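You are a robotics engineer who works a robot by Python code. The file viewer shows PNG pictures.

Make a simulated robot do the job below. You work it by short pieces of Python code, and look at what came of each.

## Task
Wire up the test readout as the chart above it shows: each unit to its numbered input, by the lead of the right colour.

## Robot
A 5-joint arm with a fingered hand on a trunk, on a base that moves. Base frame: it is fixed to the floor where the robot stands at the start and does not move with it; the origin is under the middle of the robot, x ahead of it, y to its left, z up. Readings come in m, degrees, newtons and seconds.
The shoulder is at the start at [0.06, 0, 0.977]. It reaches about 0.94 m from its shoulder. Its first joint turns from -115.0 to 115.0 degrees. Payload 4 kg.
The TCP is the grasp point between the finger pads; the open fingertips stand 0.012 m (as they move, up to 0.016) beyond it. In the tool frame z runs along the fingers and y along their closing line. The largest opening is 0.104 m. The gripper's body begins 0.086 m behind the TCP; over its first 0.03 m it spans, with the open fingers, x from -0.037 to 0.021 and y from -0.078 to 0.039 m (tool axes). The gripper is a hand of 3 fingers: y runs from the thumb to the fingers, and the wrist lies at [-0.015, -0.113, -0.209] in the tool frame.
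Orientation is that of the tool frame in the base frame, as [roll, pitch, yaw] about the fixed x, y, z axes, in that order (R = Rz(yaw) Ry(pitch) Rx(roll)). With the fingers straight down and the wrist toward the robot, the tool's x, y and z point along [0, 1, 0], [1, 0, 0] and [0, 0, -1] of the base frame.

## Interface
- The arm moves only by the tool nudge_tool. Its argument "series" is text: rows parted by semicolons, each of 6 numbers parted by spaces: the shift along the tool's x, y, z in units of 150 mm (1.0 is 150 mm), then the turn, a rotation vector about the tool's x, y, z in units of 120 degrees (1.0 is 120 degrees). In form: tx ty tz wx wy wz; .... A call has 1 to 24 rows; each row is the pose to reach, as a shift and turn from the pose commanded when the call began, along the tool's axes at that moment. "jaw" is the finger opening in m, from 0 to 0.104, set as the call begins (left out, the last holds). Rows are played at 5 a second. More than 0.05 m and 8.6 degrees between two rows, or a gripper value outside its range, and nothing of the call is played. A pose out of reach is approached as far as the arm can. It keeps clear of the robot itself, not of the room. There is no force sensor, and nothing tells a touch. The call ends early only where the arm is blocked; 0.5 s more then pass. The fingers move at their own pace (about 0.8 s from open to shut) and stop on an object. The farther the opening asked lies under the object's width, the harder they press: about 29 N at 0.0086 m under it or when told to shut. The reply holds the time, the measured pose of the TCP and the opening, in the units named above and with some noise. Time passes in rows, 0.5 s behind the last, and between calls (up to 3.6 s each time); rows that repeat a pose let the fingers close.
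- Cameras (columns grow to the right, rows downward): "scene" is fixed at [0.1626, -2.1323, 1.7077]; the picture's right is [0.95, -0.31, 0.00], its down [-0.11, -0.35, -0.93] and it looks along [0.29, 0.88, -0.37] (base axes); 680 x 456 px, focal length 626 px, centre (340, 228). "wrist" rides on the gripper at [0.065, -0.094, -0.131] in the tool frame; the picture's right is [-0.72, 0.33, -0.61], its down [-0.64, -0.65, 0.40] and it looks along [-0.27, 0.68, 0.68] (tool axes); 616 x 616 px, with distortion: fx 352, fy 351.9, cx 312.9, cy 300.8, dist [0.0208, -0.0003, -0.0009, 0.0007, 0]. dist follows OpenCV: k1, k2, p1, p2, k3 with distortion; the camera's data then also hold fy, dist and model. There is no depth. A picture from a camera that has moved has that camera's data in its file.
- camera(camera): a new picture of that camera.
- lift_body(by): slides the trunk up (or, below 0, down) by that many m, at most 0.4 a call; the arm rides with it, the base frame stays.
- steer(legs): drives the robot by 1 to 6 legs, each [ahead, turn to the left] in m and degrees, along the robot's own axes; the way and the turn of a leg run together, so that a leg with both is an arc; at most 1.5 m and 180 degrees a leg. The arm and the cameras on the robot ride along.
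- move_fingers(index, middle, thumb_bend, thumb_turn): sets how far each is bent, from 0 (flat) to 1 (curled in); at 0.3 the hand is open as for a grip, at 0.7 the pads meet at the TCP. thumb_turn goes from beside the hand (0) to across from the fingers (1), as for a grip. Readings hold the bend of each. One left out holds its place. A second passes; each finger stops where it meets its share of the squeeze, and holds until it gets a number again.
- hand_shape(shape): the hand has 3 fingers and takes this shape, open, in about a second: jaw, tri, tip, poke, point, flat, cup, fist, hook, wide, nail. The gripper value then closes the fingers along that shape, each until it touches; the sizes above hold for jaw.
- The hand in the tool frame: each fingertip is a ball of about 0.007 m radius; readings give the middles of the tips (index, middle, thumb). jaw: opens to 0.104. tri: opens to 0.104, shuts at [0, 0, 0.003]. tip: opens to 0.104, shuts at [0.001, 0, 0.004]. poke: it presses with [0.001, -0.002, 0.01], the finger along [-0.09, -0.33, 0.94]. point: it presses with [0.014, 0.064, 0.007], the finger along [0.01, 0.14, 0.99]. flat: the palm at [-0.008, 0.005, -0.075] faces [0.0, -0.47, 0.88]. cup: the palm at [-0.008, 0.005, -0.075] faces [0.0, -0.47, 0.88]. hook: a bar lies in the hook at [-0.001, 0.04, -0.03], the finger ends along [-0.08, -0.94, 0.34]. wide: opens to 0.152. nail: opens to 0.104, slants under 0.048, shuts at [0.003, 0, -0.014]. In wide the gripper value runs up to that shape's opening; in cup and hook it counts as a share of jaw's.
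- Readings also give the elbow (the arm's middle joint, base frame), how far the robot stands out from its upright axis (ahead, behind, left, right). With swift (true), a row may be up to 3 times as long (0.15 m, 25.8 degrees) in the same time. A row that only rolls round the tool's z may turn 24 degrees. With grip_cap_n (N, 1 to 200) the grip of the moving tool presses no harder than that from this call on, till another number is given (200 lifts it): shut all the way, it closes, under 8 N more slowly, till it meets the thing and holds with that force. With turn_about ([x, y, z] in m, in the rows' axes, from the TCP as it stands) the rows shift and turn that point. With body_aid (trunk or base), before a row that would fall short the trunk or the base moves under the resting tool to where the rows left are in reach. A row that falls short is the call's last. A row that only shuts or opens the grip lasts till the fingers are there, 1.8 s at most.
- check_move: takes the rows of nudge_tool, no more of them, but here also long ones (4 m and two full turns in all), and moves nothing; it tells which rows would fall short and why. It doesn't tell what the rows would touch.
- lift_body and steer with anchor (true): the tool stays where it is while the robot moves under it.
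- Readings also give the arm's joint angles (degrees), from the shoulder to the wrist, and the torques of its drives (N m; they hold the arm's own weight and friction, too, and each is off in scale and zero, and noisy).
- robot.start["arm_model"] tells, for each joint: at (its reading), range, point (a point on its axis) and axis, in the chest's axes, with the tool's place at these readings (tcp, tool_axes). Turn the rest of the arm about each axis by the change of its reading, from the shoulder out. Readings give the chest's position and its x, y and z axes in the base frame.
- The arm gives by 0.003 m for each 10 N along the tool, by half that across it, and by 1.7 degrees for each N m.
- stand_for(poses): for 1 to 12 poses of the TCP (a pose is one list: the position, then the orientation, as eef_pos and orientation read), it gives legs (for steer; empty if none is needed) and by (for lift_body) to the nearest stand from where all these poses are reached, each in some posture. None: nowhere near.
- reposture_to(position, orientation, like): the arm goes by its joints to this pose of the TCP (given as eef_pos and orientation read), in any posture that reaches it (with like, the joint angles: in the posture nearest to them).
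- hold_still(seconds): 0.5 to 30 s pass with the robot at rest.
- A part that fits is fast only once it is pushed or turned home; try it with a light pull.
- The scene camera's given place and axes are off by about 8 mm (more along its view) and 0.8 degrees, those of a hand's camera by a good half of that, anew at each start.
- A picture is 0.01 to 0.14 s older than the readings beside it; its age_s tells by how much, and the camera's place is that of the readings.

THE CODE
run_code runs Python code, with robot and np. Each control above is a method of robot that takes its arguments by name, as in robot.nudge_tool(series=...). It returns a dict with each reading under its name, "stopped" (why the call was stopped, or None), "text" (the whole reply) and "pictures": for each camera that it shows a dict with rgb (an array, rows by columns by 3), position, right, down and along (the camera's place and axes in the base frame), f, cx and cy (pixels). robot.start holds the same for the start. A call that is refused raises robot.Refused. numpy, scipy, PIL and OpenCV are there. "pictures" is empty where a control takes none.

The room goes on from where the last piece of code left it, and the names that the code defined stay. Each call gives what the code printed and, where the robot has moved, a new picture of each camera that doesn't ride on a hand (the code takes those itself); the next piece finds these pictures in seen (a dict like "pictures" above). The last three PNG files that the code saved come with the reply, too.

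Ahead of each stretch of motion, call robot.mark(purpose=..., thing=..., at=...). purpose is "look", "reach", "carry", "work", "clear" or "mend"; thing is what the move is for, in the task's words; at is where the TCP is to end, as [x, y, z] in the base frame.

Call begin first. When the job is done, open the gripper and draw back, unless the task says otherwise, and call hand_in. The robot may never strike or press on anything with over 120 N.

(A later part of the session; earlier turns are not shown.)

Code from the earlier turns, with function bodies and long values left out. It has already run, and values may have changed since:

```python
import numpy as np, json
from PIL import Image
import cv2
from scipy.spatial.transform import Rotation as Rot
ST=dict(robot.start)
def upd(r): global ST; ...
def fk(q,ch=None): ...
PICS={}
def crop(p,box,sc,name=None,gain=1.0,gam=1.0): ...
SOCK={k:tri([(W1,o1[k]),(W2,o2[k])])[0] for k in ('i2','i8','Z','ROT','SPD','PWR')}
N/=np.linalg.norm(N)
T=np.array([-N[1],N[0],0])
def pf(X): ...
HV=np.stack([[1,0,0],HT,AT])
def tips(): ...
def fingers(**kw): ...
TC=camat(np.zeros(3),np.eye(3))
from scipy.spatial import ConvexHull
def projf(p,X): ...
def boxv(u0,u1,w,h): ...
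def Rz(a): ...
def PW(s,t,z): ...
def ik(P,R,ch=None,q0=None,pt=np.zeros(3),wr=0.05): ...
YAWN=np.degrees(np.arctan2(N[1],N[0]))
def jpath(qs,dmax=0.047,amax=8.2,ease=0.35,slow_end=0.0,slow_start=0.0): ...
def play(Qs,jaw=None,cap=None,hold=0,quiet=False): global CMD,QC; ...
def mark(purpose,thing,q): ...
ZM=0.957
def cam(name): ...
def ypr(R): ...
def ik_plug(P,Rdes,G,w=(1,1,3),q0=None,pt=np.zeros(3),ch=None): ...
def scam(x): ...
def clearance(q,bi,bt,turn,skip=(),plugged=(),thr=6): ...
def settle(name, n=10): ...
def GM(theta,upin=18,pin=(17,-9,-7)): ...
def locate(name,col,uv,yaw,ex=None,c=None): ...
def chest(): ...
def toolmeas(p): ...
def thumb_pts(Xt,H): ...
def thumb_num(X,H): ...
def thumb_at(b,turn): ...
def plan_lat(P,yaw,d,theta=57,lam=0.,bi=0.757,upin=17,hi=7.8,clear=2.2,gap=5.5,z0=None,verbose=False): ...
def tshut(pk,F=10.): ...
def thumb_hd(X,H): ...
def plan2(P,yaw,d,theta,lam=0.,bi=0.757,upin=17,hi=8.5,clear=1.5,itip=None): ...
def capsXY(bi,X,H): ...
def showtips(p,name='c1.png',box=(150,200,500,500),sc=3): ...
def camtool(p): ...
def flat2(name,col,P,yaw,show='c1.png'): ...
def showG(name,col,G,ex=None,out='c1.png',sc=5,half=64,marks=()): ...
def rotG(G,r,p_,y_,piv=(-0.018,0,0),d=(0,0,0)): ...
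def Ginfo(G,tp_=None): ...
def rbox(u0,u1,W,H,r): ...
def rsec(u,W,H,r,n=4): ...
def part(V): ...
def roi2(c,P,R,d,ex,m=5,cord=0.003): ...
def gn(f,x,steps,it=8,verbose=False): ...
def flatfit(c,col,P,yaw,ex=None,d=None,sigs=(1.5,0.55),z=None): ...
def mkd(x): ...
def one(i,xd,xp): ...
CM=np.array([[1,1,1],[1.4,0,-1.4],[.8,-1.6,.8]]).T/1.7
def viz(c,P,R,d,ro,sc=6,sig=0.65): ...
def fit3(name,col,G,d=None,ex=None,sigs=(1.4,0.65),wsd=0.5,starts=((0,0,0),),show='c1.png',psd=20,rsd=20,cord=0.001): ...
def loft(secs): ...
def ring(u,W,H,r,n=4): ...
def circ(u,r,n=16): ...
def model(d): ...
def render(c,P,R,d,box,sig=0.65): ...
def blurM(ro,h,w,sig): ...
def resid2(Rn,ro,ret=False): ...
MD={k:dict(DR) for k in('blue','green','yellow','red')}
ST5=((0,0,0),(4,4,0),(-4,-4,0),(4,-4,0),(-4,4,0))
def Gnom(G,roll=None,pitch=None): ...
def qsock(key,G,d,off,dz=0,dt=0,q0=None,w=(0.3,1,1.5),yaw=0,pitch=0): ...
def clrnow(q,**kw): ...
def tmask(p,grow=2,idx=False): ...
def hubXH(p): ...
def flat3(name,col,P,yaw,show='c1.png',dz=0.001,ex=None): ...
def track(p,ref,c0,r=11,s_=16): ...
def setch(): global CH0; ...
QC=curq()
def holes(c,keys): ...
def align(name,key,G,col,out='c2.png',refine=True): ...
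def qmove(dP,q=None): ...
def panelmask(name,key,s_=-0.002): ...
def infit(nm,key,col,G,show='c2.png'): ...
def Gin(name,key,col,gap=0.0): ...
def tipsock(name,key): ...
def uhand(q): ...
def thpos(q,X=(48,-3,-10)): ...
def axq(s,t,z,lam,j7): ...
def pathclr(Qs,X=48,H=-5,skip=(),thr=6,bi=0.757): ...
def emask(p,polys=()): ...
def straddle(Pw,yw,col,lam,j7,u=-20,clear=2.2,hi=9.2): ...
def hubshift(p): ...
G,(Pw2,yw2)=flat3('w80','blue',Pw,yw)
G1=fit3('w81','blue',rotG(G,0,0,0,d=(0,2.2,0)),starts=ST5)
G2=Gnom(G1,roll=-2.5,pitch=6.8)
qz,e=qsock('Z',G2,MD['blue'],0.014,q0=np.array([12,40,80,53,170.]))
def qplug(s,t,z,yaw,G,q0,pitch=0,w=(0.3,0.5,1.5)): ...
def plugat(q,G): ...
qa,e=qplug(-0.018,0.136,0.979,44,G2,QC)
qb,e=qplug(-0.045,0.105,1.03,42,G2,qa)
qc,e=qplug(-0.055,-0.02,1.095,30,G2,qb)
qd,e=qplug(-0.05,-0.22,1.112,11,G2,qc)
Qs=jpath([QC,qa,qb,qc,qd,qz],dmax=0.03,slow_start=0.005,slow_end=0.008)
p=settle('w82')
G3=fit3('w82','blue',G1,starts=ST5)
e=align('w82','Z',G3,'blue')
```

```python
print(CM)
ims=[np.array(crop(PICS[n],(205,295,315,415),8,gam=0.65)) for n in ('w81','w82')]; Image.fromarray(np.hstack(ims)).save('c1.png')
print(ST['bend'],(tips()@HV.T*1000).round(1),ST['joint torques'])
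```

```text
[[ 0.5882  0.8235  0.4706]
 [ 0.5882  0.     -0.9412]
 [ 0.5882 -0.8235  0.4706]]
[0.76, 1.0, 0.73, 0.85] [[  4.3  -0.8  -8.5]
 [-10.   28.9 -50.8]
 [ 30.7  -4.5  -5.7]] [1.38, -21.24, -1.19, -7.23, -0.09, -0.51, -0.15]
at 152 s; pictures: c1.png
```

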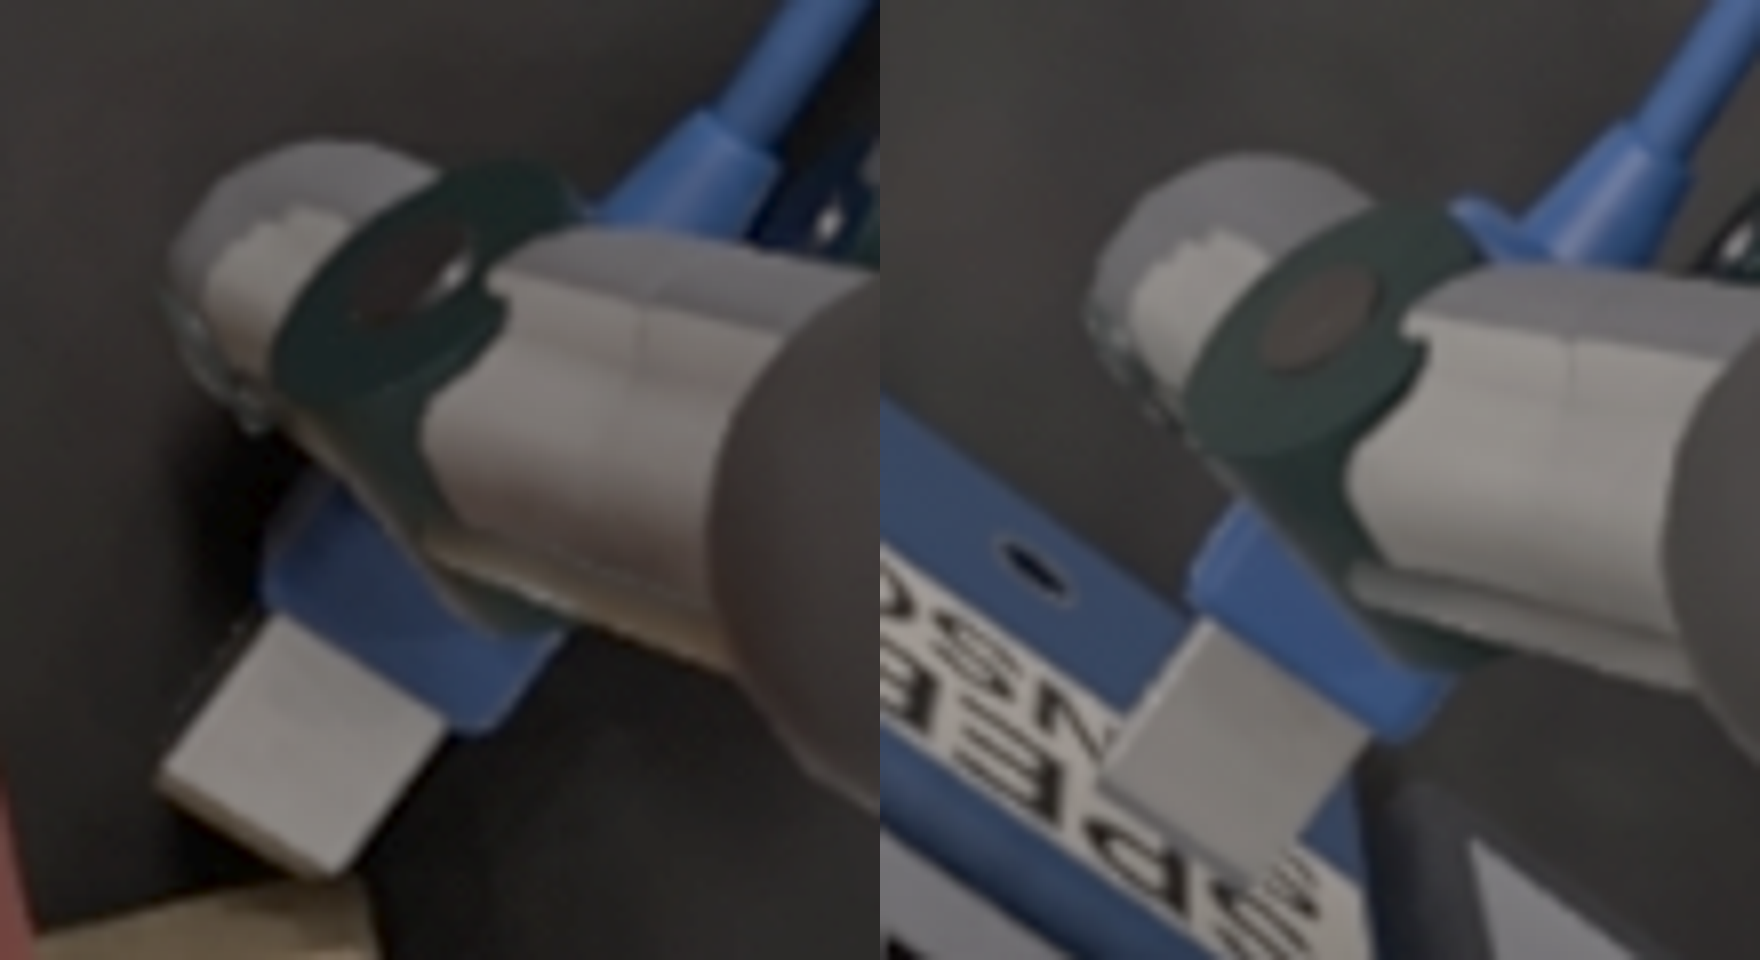

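```python
def resid2(Rn,ro,ret=False):
    Cv,ids,BB,hw=Rn; A=(blurM(ro,*hw)@Cv).toarray(); kp=A.sum(0)>1e-3; A=A[:,kp]; ids=ids[kp]; B=BB[ids]; Pm=B.reshape(len(B),4,26).sum(2); S=A@Pm; bg=1-S.sum(1); nf=len(ids)
    Cov=(Pm@Pm.T)*1e4+(B@B.T)*8+np.eye(nf)*np.where(Pm[:,1]>.5,6.,0.8); Pr=np.linalg.inv(Cov)
    X=np.hstack([A,bg[:,None],S[:,:2]*ro['al'][:,None],ro['Bg']*bg[:,None]]); Lm=np.diag(np.r_[np.zeros(nf),1e-4,.5,.5,np.full(ro['Bg'].shape[1],0.6)]); Lm[:nf,:nf]=Pr
    off=0
    if BGI is not None:
        if 'BG' not in ro: ro['BG']=BGI[ro['V'],ro['U']]@CM*ro['gain']
        off=bg[:,None]*ro['BG']
    I=ro['I']-off; Cc=np.linalg.solve(X.T@X+Lm,X.T@I); r=X@Cc-I
    if ret: return X@Cc+off
    r=r/(1+(r**2).sum(1,keepdims=True)/15**2)**0.25
    return np.r_[r.ravel(),np.sqrt(max(np.sum(Cc*(Lm@Cc)),0)+1e6)]
BGI=None
def plugmask(G,col,grow=3,cord=0.03):
    d=MD[col]; M=np.zeros((616,616),np.uint8)
    for V in (boxv(-d['L'],0,d['W'],d['H']),boxv(0,d['Ln'],d['Wn'],d['Hn']),boxv(-d['L']-d['Lb']-cord,-d['L'],0.009,0.009)):
        uv=projf(TC,G[0]+V@G[1].T); cv2.fillConvexPoly(M,np.round(uv[ConvexHull(uv).vertices]).astype(np.int32),1)
    return cv2.dilate(M,cv2.getStructuringElement(cv2.MORPH_ELLIPSE,(2*grow+1,2*grow+1)))
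def bgwarp(new,old,G,col):
    "what lies behind the held plug in picture new, taken from picture old"
    cn,co=cam(new),cam(old); yy,xx=np.mgrid[:616,:616].astype(np.float32)
    K=np.array([[cn['f'],0,cn['cx']],[0,cn['fy'],cn['cy']],[0,0,1]]); xy=cv2.undistortPoints(np.stack([xx,yy],-1).reshape(-1,1,2),K,np.array(cn['dist'],float)).reshape(-1,2)
    D=xy[:,:1]*cn['right']+xy[:,1:]*cn['down']+cn['along']; o=cn['position']
    with np.errstate(all='ignore'):
        l1=((SOCK['i4']-o)@N)/(D@N); l2=(ZM-o[2])/D[:,2]; z1=o[2]+l1*D[:,2]; l=np.where((l1>0)&(z1>1.0),l1,np.abs(l2))
    uv=np.clip(np.nan_to_num(projf(co,o+D*np.clip(l,0,5)[:,None])),-5,700).astype(np.float32); mu,mv=uv[:,0].reshape(616,616),uv[:,1].reshape(616,616)
    Mo=plugmask(G,col,2)|tmask(PICS[old],2); src_=cv2.inpaint(co['rgb'],Mo,3,cv2.INPAINT_TELEA).astype(np.float32)
    c0=projf(TC,G[0]+G[1][:,0]*MD[col]['Ln']*0.6)[0]; sel=((xx-c0[0])**2+(yy-c0[1])**2<42**2)&(plugmask(G,col,4)==0)&(tmask(PICS[new],3)==0)&(cv2.remap(Mo,mu,mv,cv2.INTER_NEAREST)==0)
    I=cn['rgb'][sel].astype(float); U,V=mu[sel][None],mv[sel][None]
    f=lambda x:(x[2]*cv2.remap(src_,(U+x[0]).astype(np.float32),(V+x[1]).astype(np.float32),cv2.INTER_CUBIC)[0]-I).ravel()
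    x,_,_=gn(f,[0,0,1],[.4,.4,.02],it=10); print('bg shift',x.round(2),'rms %.1f'%np.std(f(x)))
    return x[2]*cv2.remap(src_,(mu+x[0]).astype(np.float32),(mv+x[1]).astype(np.float32),cv2.INTER_CUBIC)
def fitbg(new,old,col,G,**kw):
    global BGI
    BGI=bgwarp(new,old,G,col)
    try: return fit3(new,col,G,**kw)
    finally: BGI=None
def tipmove(G,col,dP,q=None,wr=0.1):
    q=QC if q is None else q; P,R=fk(q); pt=G[0]+G[1]@[MD[col]['Ln'],0,0]
    return ik(P+R@pt+np.array(dP,float),R,q0=q,pt=pt,wr=wr*0.3)[0]
G3n=Gnom(G3,roll=-8,pitch=6.8); e=align('w82','Z',G3n,'blue')
q1=tipmove(G3n,'blue',(-0.006-e[0])*N+(0.0006-e[1])*T+[0,0,-e[2]])
mark('carry','blue lead to Z SCALE',q1); r=play(jpath([QC,q1],dmax=0.004))
p=settle('w83'); print(hubXH(p)); holes(cam('w83'),['Z','ROT']); G4=fitbg('w83','w82','blue',G3n,starts=ST5); e=align('w83','Z',G4,'blue')
```

```text
tip - socket (s,t,z) mm [-16.2   2.5   0.5] plug ypr [ 5.1 -0.   6.3]
t 153.0 rows 4 stopped None | err mm [-0.4 -1.4  1. ] deg [0.   0.02 0.  ] | q [ 10.6  38.9  83.   51.1 170.7] gap 0.012
[30.6 -8.1]
Z [233.5 406.9] [ 0.46 -0.22] [ 0.3 -0.5 12.8  8.6]
ROT [ 70.3 294.2] [ 0.07 -0.33] [-0.1 -0.3 12.7  8.4]
bg shift [0.75 0.72 0.95] rms 6.0
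fit3 [-0.   0.1 -0.4  7.3  0.5  0.2] sd [0.1 0.1 0.3 0.9 0.6 0.1] rms 13.85 [(np.float64(13.85), [7.4, 0.5, 0.3]), (np.float64(13.85), [7.3, 0.6, 0.2]), (np.float64(13.86), [6.8, 0.3, 0.1]), (np.float64(13.86), [7.1, 0.4, 0.2])]
theta 83.3 nose down 7.2 left side down -15.3 front XHD [ 14.2 -19.3   0.1] index [-18.1  13.2   3. ] thumb [-17.2 -13.2   7.4]
tip - socket (s,t,z) mm [-5.3  0.4 -0.5] plug ypr [ 5.3  0.5 13.5]
at 153 s; pictures: scene, c1.png, c2.png
```

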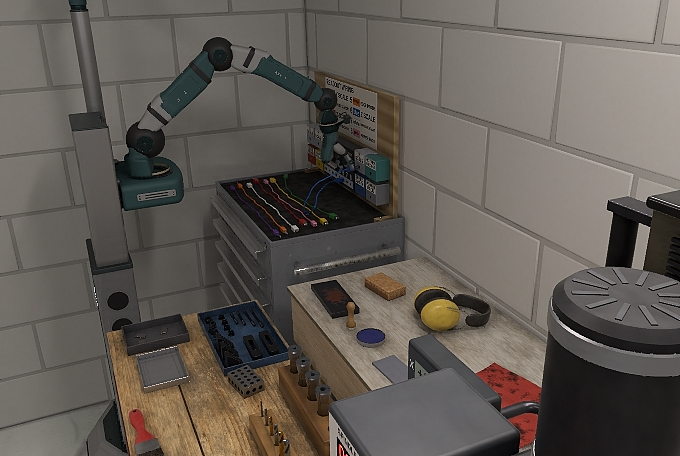

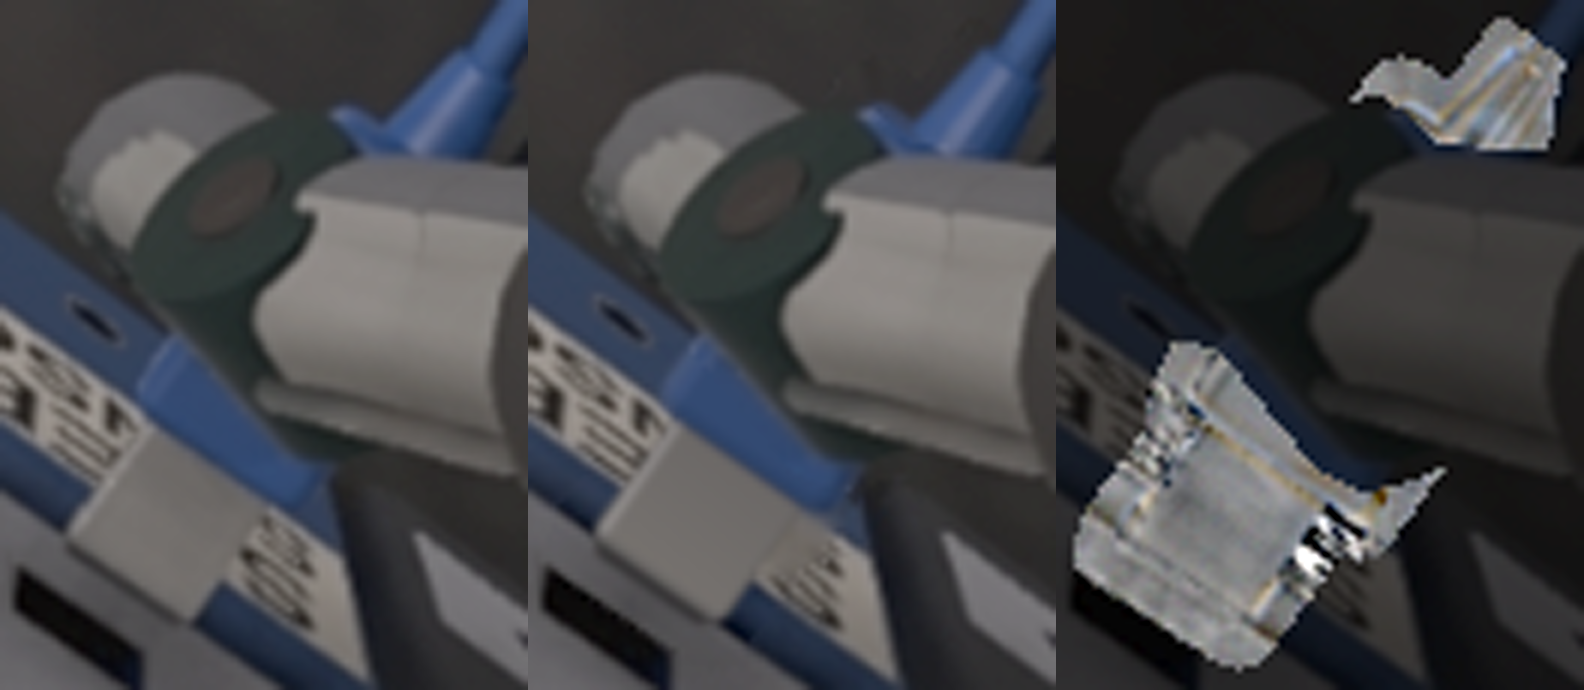

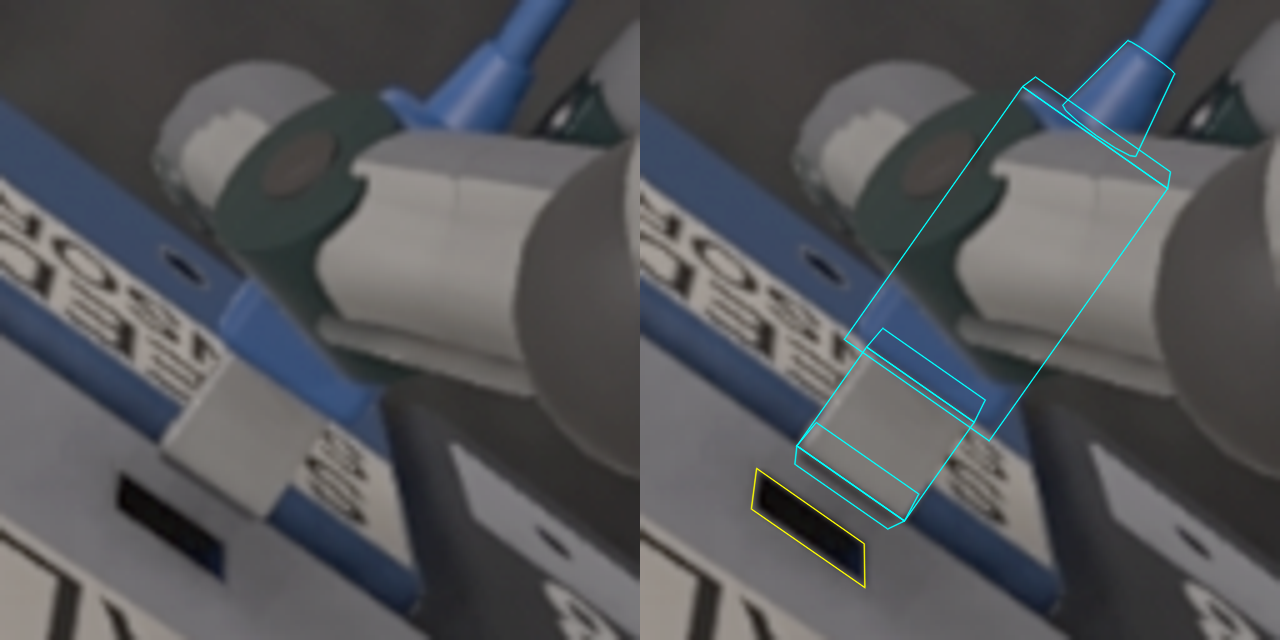

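```python
def tq(): return np.array(ST['joint torques'])[[0,1,3,5,6]]
def cmp2(names,box=(205,295,325,435),sc=6,out='c1.png'):
    Image.fromarray(np.hstack([np.array(crop(PICS[n],box,sc,gam=0.65)) for n in names])).save(out)
def shiftpx(a,b,G,col):
    "image shift of the plug's boot and of its front edge between two pictures, in mm along and across the plug"
    d=MD[col]; out=[]
    for u in (-d['L']-d['Lb']*0.7,-0.001):
        X=G[0]+G[1]@[u,0,0.003]; c0=projf(TC,X)[0]; Jm=np.stack([projf(TC,X+G[1][:,k]*0.001)[0]-c0 for k in (0,1)],1)
        yy,xx=np.mgrid[:616,:616]; sel=((xx-c0[0])**2+(yy-c0[1])**2<(13 if u<-0.01 else 16)**2)&(plugmask(G,col,2 if u<-0.01 else 0)>0)&(tmask(PICS[a],1)==0)&(tmask(PICS[b],1)==0)
        A=cv2.GaussianBlur(PICS[a]['rgb'].astype(np.float32),(0,0),0.8); B=cv2.GaussianBlur(PICS[b]['rgb'].astype(np.float32),(0,0),0.8); U,V=xx[sel][None].astype(np.float32),yy[sel][None].astype(np.float32)
        if sel.sum()<20: out.append(None); continue
        f=lambda x:(x[2]*cv2.remap(B,(U+x[0]).astype(np.float32),(V+x[1]).astype(np.float32),cv2.INTER_CUBIC)[0]-A[sel]).ravel()
        x,_,_=gn(f,[0,0,1],[.5,.5,.02],it=12); out.append(np.linalg.solve(Jm,x[:2]).round(1).tolist())
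    return out
print(tq())
q1=tipmove(G4,'blue',0.0075*N+0.0002*T)
mark('work','blue plug into Z SCALE',q1); r=play(jpath([QC,q1],dmax=0.0025)); print(tq())
p=settle('w84'); print(hubXH(p),shiftpx('w83','w84',G4,'blue')); e=align('w84','Z',G4,'blue'); cmp2(['w83','w84'])
```

```text
[  1.05 -20.98  -7.32  -0.49  -0.19]
t 154.2 rows 4 stopped None | err mm [-1.2 -0.8  0.7] deg [ 0.03 -0.03 -0.27] | q [ 10.4  40.   81.2  51.8 171. ] gap 0.012
[  0.65 -21.33  -7.77  -0.78  -0.25]
[30.4 -7.8] [[-0.5, 0.4], [-0.4, -0.3]]
tip - socket (s,t,z) mm [ 1.3  1.3 -0.6] plug ypr [ 5.2  0.4 13.6]
at 154 s; pictures: scene, c2.png, c1.png
```

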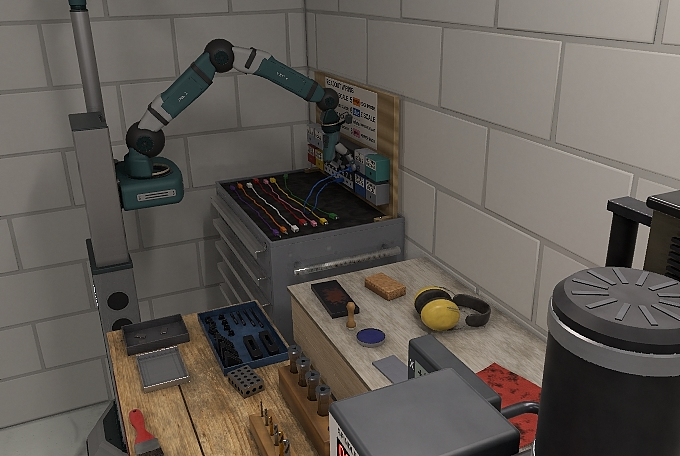

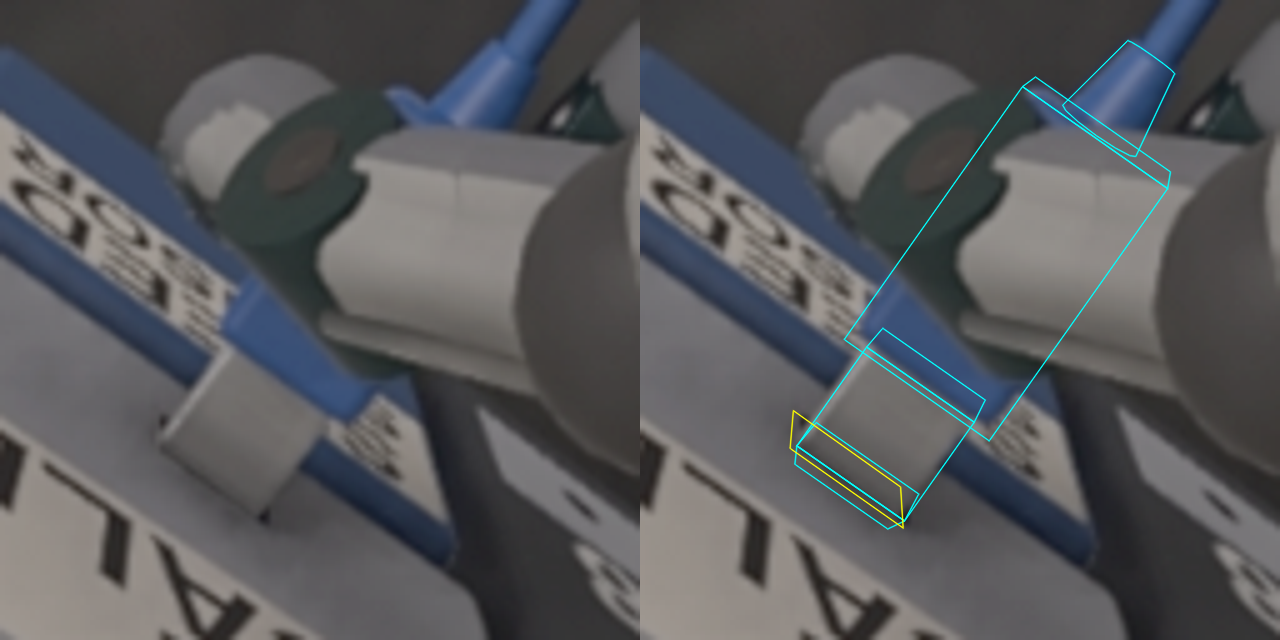

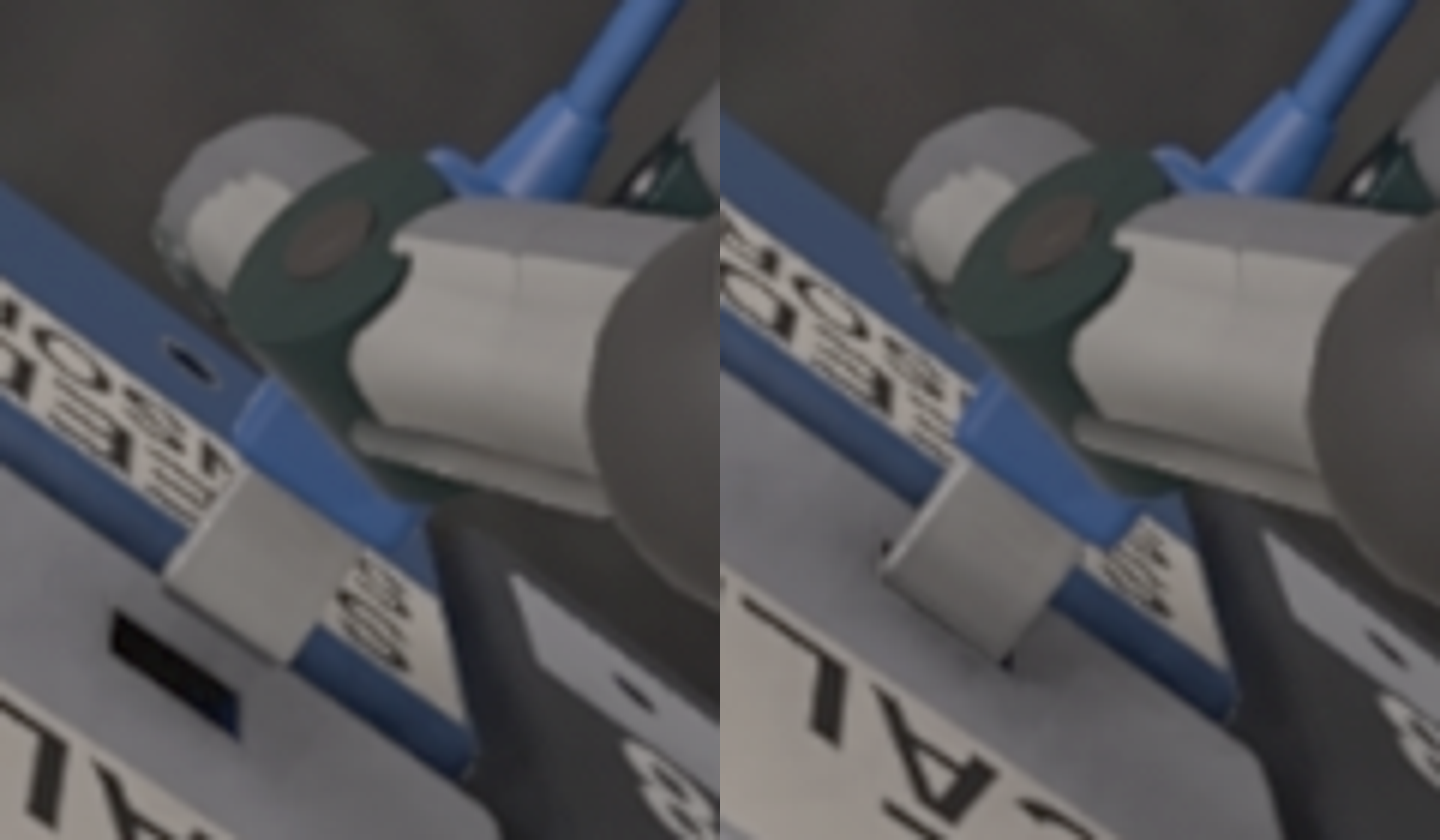

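```python
q1=tipmove(G4,'blue',0.0025*N)
r=play(jpath([QC,q1],dmax=0.001)); print(tq())
p=settle('w85'); print(hubXH(p),shiftpx('w83','w85',G4,'blue')); e=align('w85','Z',G4,'blue'); holes(cam('w85'),['ROT']); cmp2(['w84','w85'],sc=7)
```

```text
t 155.2 rows 4 stopped None | err mm [-2.3 -1.4  0.5] deg [ 0.03 -0.03 -0.31] | q [ 10.4  40.2  80.7  52.1 171. ] gap 0.012
[  0.22 -20.94  -8.71  -1.14  -0.26]
[30.3 -7.4] [[-1.3, 0.5], [-1.3, -0.3]]
tip - socket (s,t,z) mm [ 2.6  0.5 -0.3] plug ypr [ 5.2  0.4 13.5]
ROT [ 82.7 279.6] [-0.48 -0.44] [-0.3 -0.1 12.6  8.2]
at 155 s; pictures: scene, c2.png, c1.png
```

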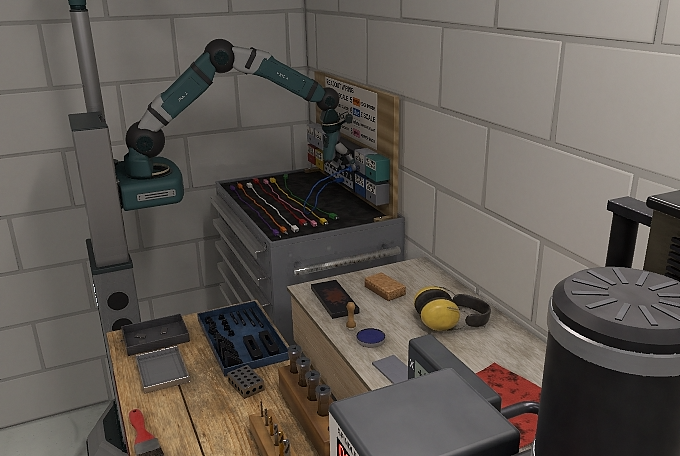

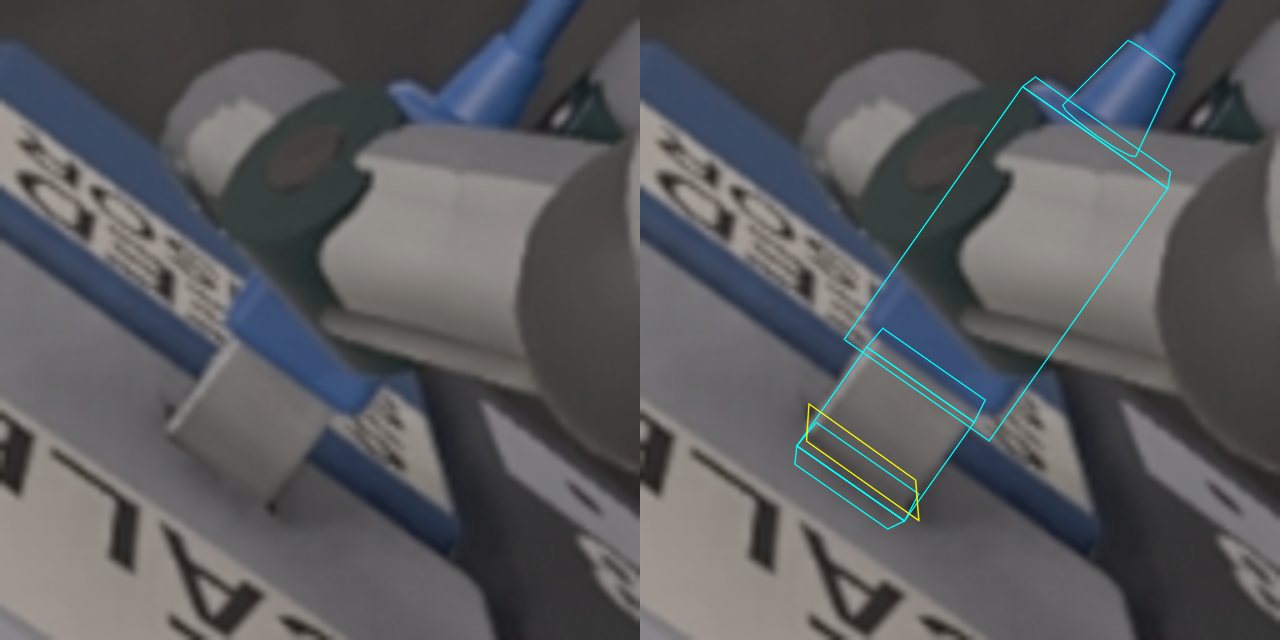

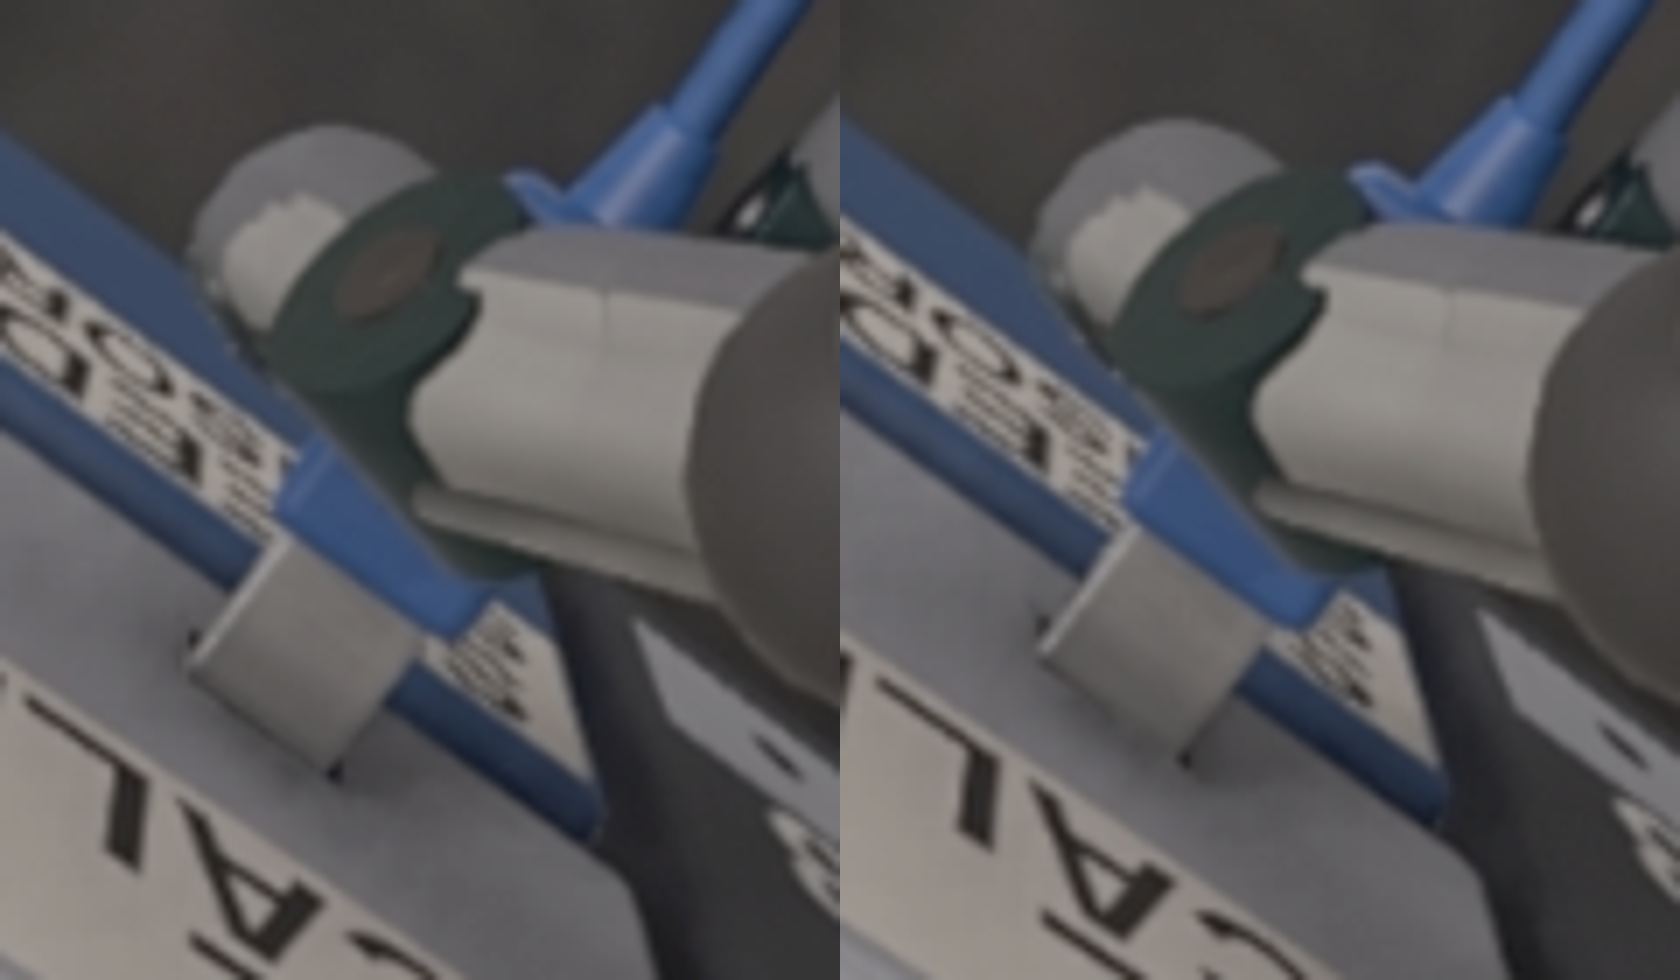

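```python
q1=tipmove(G4,'blue',0.0008*N+0.0016*T+[0,0,-0.0003])
r=play(jpath([QC,q1],dmax=0.001)); print(tq())
p=settle('w86'); print(hubXH(p),shiftpx('w83','w86',G4,'blue')); e=align('w86','Z',G4,'blue'); holes(cam('w86'),['ROT']); cmp2(['w85','w86'],sc=7)
```

```text
t 155.9 rows 3 stopped None | err mm [-2.4 -1.4  1.5] deg [-0.04 -0.08 -0.11] | q [ 10.3  40.2  80.7  52.  170.8] gap 0.0123
[  0.48 -21.18  -8.69  -1.29  -0.38]
[30.4 -6.8] [[-1.9, 1.0], [-2.0, -0.9]]
tip - socket (s,t,z) mm [3.1 2.2 0.2] plug ypr [ 5.6  0.4 13.5]
ROT [ 81.1 275.1] [ 0.05 -0.08] [-0.  -0.1 12.6  8.2]
at 156 s; pictures: scene, c2.png, c1.png
```

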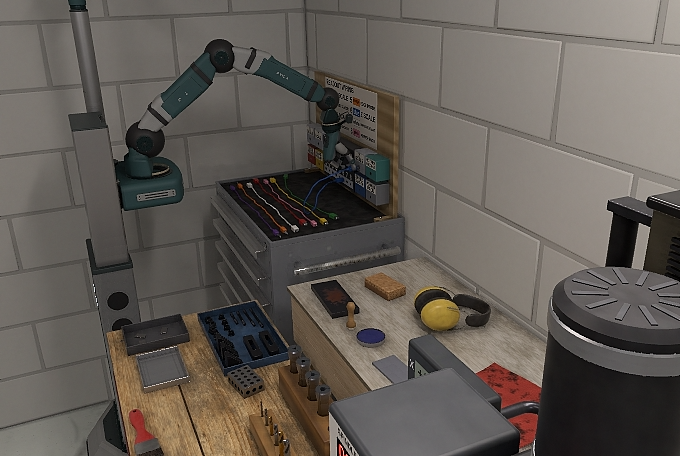

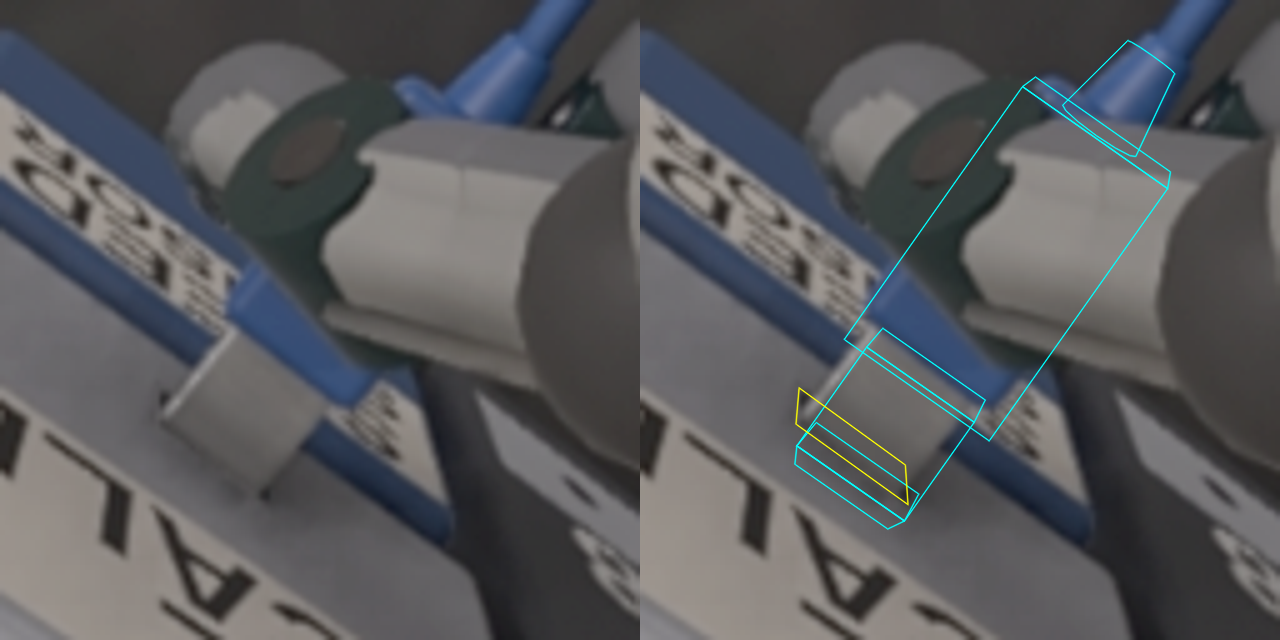

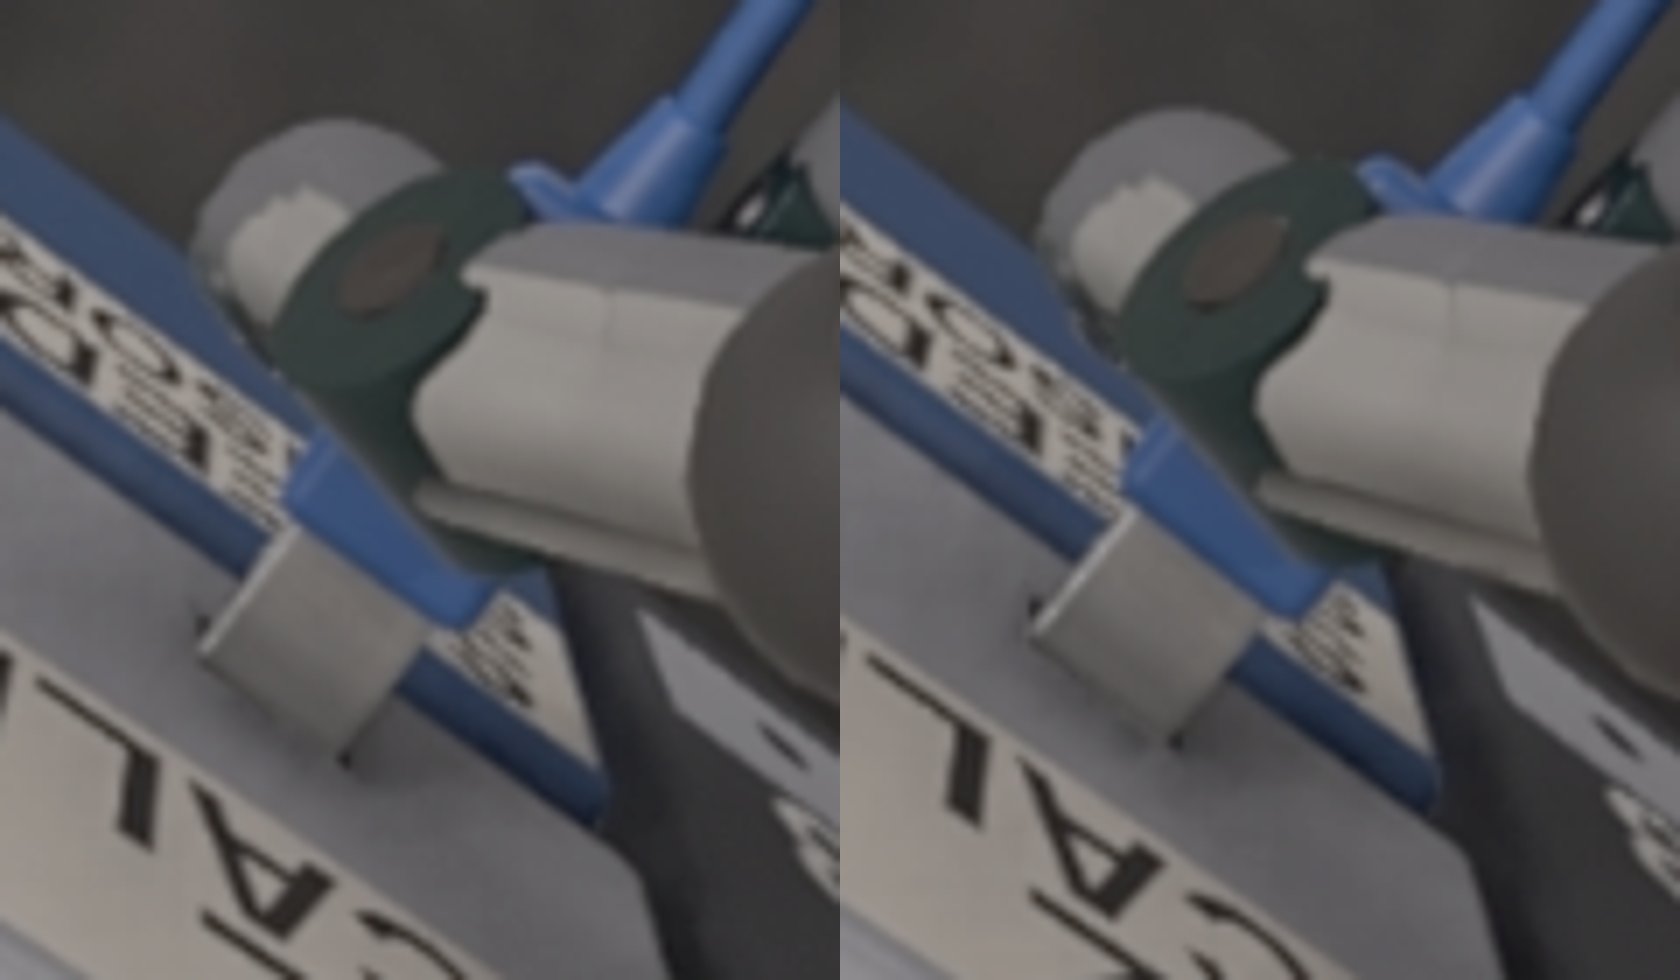

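```python
qa=tipmove(G4,'blue',-0.0017*N+[0,0,-0.0002]); qb=tipmove(G4,'blue',-0.0017*N+[0,0,-0.0012]); qc=tipmove(G4,'blue',-0.0003*N+[0,0,-0.0012]); qd=tipmove(G4,'blue',0.001*N+[0,0,-0.0012])
r=play([qa,qb,qc,qd]); print(tq())
p=settle('w87'); print(hubXH(p),shiftpx('w83','w87',G4,'blue')); e=align('w87','Z',G4,'blue'); holes(cam('w87'),['ROT']); cmp2(['w86','w87'],sc=7)
```

```text
t 157.0 rows 4 stopped None | err mm [-2.6 -0.3  2.3] deg [-0.04 -0.08 -0.07] | q [ 10.2  40.4  80.5  52.  170.8] gap 0.0123
[  0.27 -21.18  -9.    -1.43  -0.33]
settled after 3
[30.1 -6.5] [[-2.4, 1.1], [-2.6, -0.8]]
tip - socket (s,t,z) mm [ 3.8  3.2 -0.8] plug ypr [ 5.6  0.3 13.5]
ROT [ 79.1 272.1] [1.61 2.1 ] [ 1.2  1.  12.5  8.2]
at 157 s; pictures: scene, c2.png, c1.png
```

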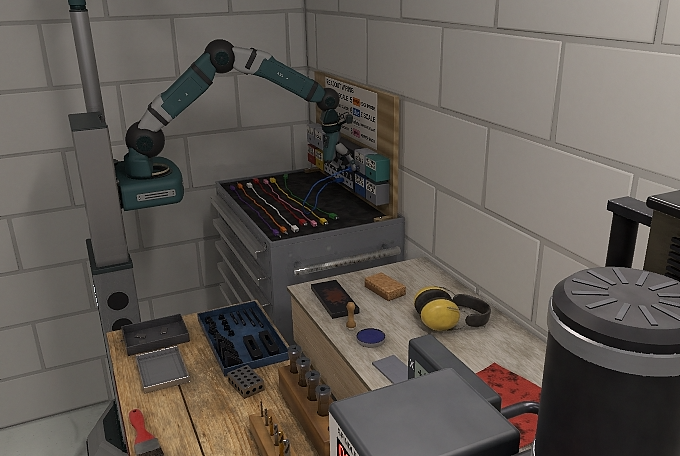

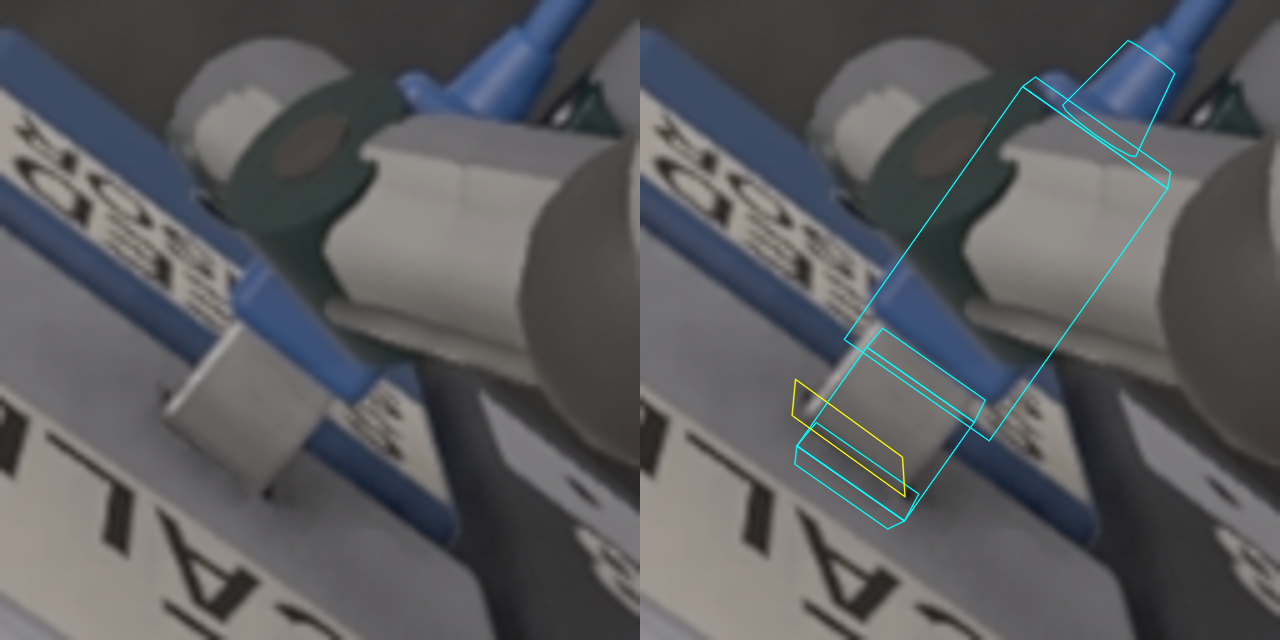

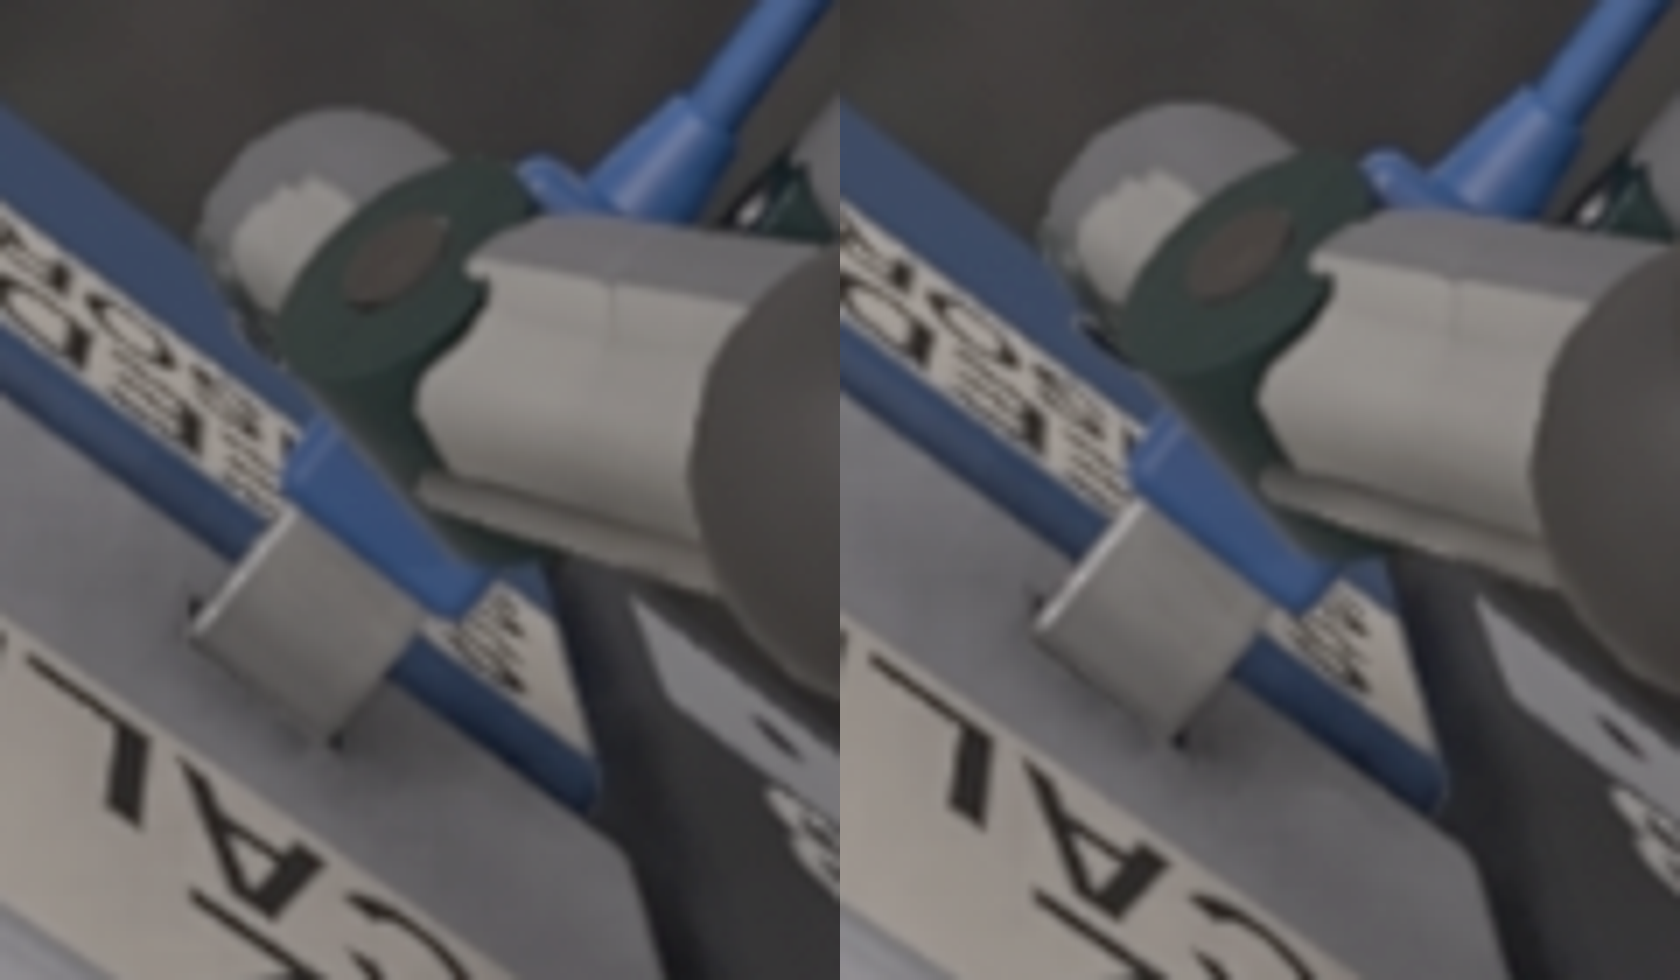

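```python
def zoom(names,cs,half=22,sc=14,out='c1.png',lo=None):
    ims=[]
    for n,c0 in zip(names,cs):
        x,y=int(round(c0[0])),int(round(c0[1])); a=PICS[n]['rgb'][y-half:y+half,x-half:x+half].astype(np.float32); a=cv2.resize(a,None,fx=sc,fy=sc,interpolation=cv2.INTER_LANCZOS4)
        l,h=np.percentile(a,[0.5,99]); ims.append((255*np.clip((a-l)/(h-l),0,1)**0.9).astype(np.uint8))
    Image.fromarray(np.hstack(ims)).save(out)
p=settle('w88',n=30)
ns=['w83','w85','w88']; zoom(ns,[projf(cam(n),SOCK['Z'])[0]+[3,-5] for n in ns],out='c3.png')
G5=fitbg('w88','w83','blue',rotG(G4,0,0,-3.3,piv=(-0.017,0,0),d=(-2.5,0.1,0)),starts=ST5); e=align('w88','Z',G5,'blue'); holes(cam('w88'),['ROT'])
```

```text
settled after 2
bg shift [-1.3  -2.16  0.93] rms 5.9
fit3 [ 0.3  0.2 -0.3  3.1 -4.5  0.1] sd [0.1 0.1 0.3 1.1 1.1 0.1] rms 14.41 [(np.float64(14.41), [-0.4, -3.0, -0.2]), (np.float64(14.41), [-0.1, -2.4, -0.2]), (np.float64(14.41), [0.9, -2.1, -0.0]), (np.float64(14.42), [-1.6, -4.8, -0.3])]
theta 87.6 nose down 3.8 left side down -18.0 front XHD [ 15.4 -17.2  -1.1] index [-16.4  13.2   2.5] thumb [-17.2 -13.    7.2]
tip - socket (s,t,z) mm [1.7 1.2 1. ] plug ypr [ 1.4 -3.2 16.6]
ROT [ 79.1 272.1] [1.61 2.1 ] [ 1.2  1.  12.5  8.2]
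at 157 s; pictures: c3.png, c1.png, c2.png
```

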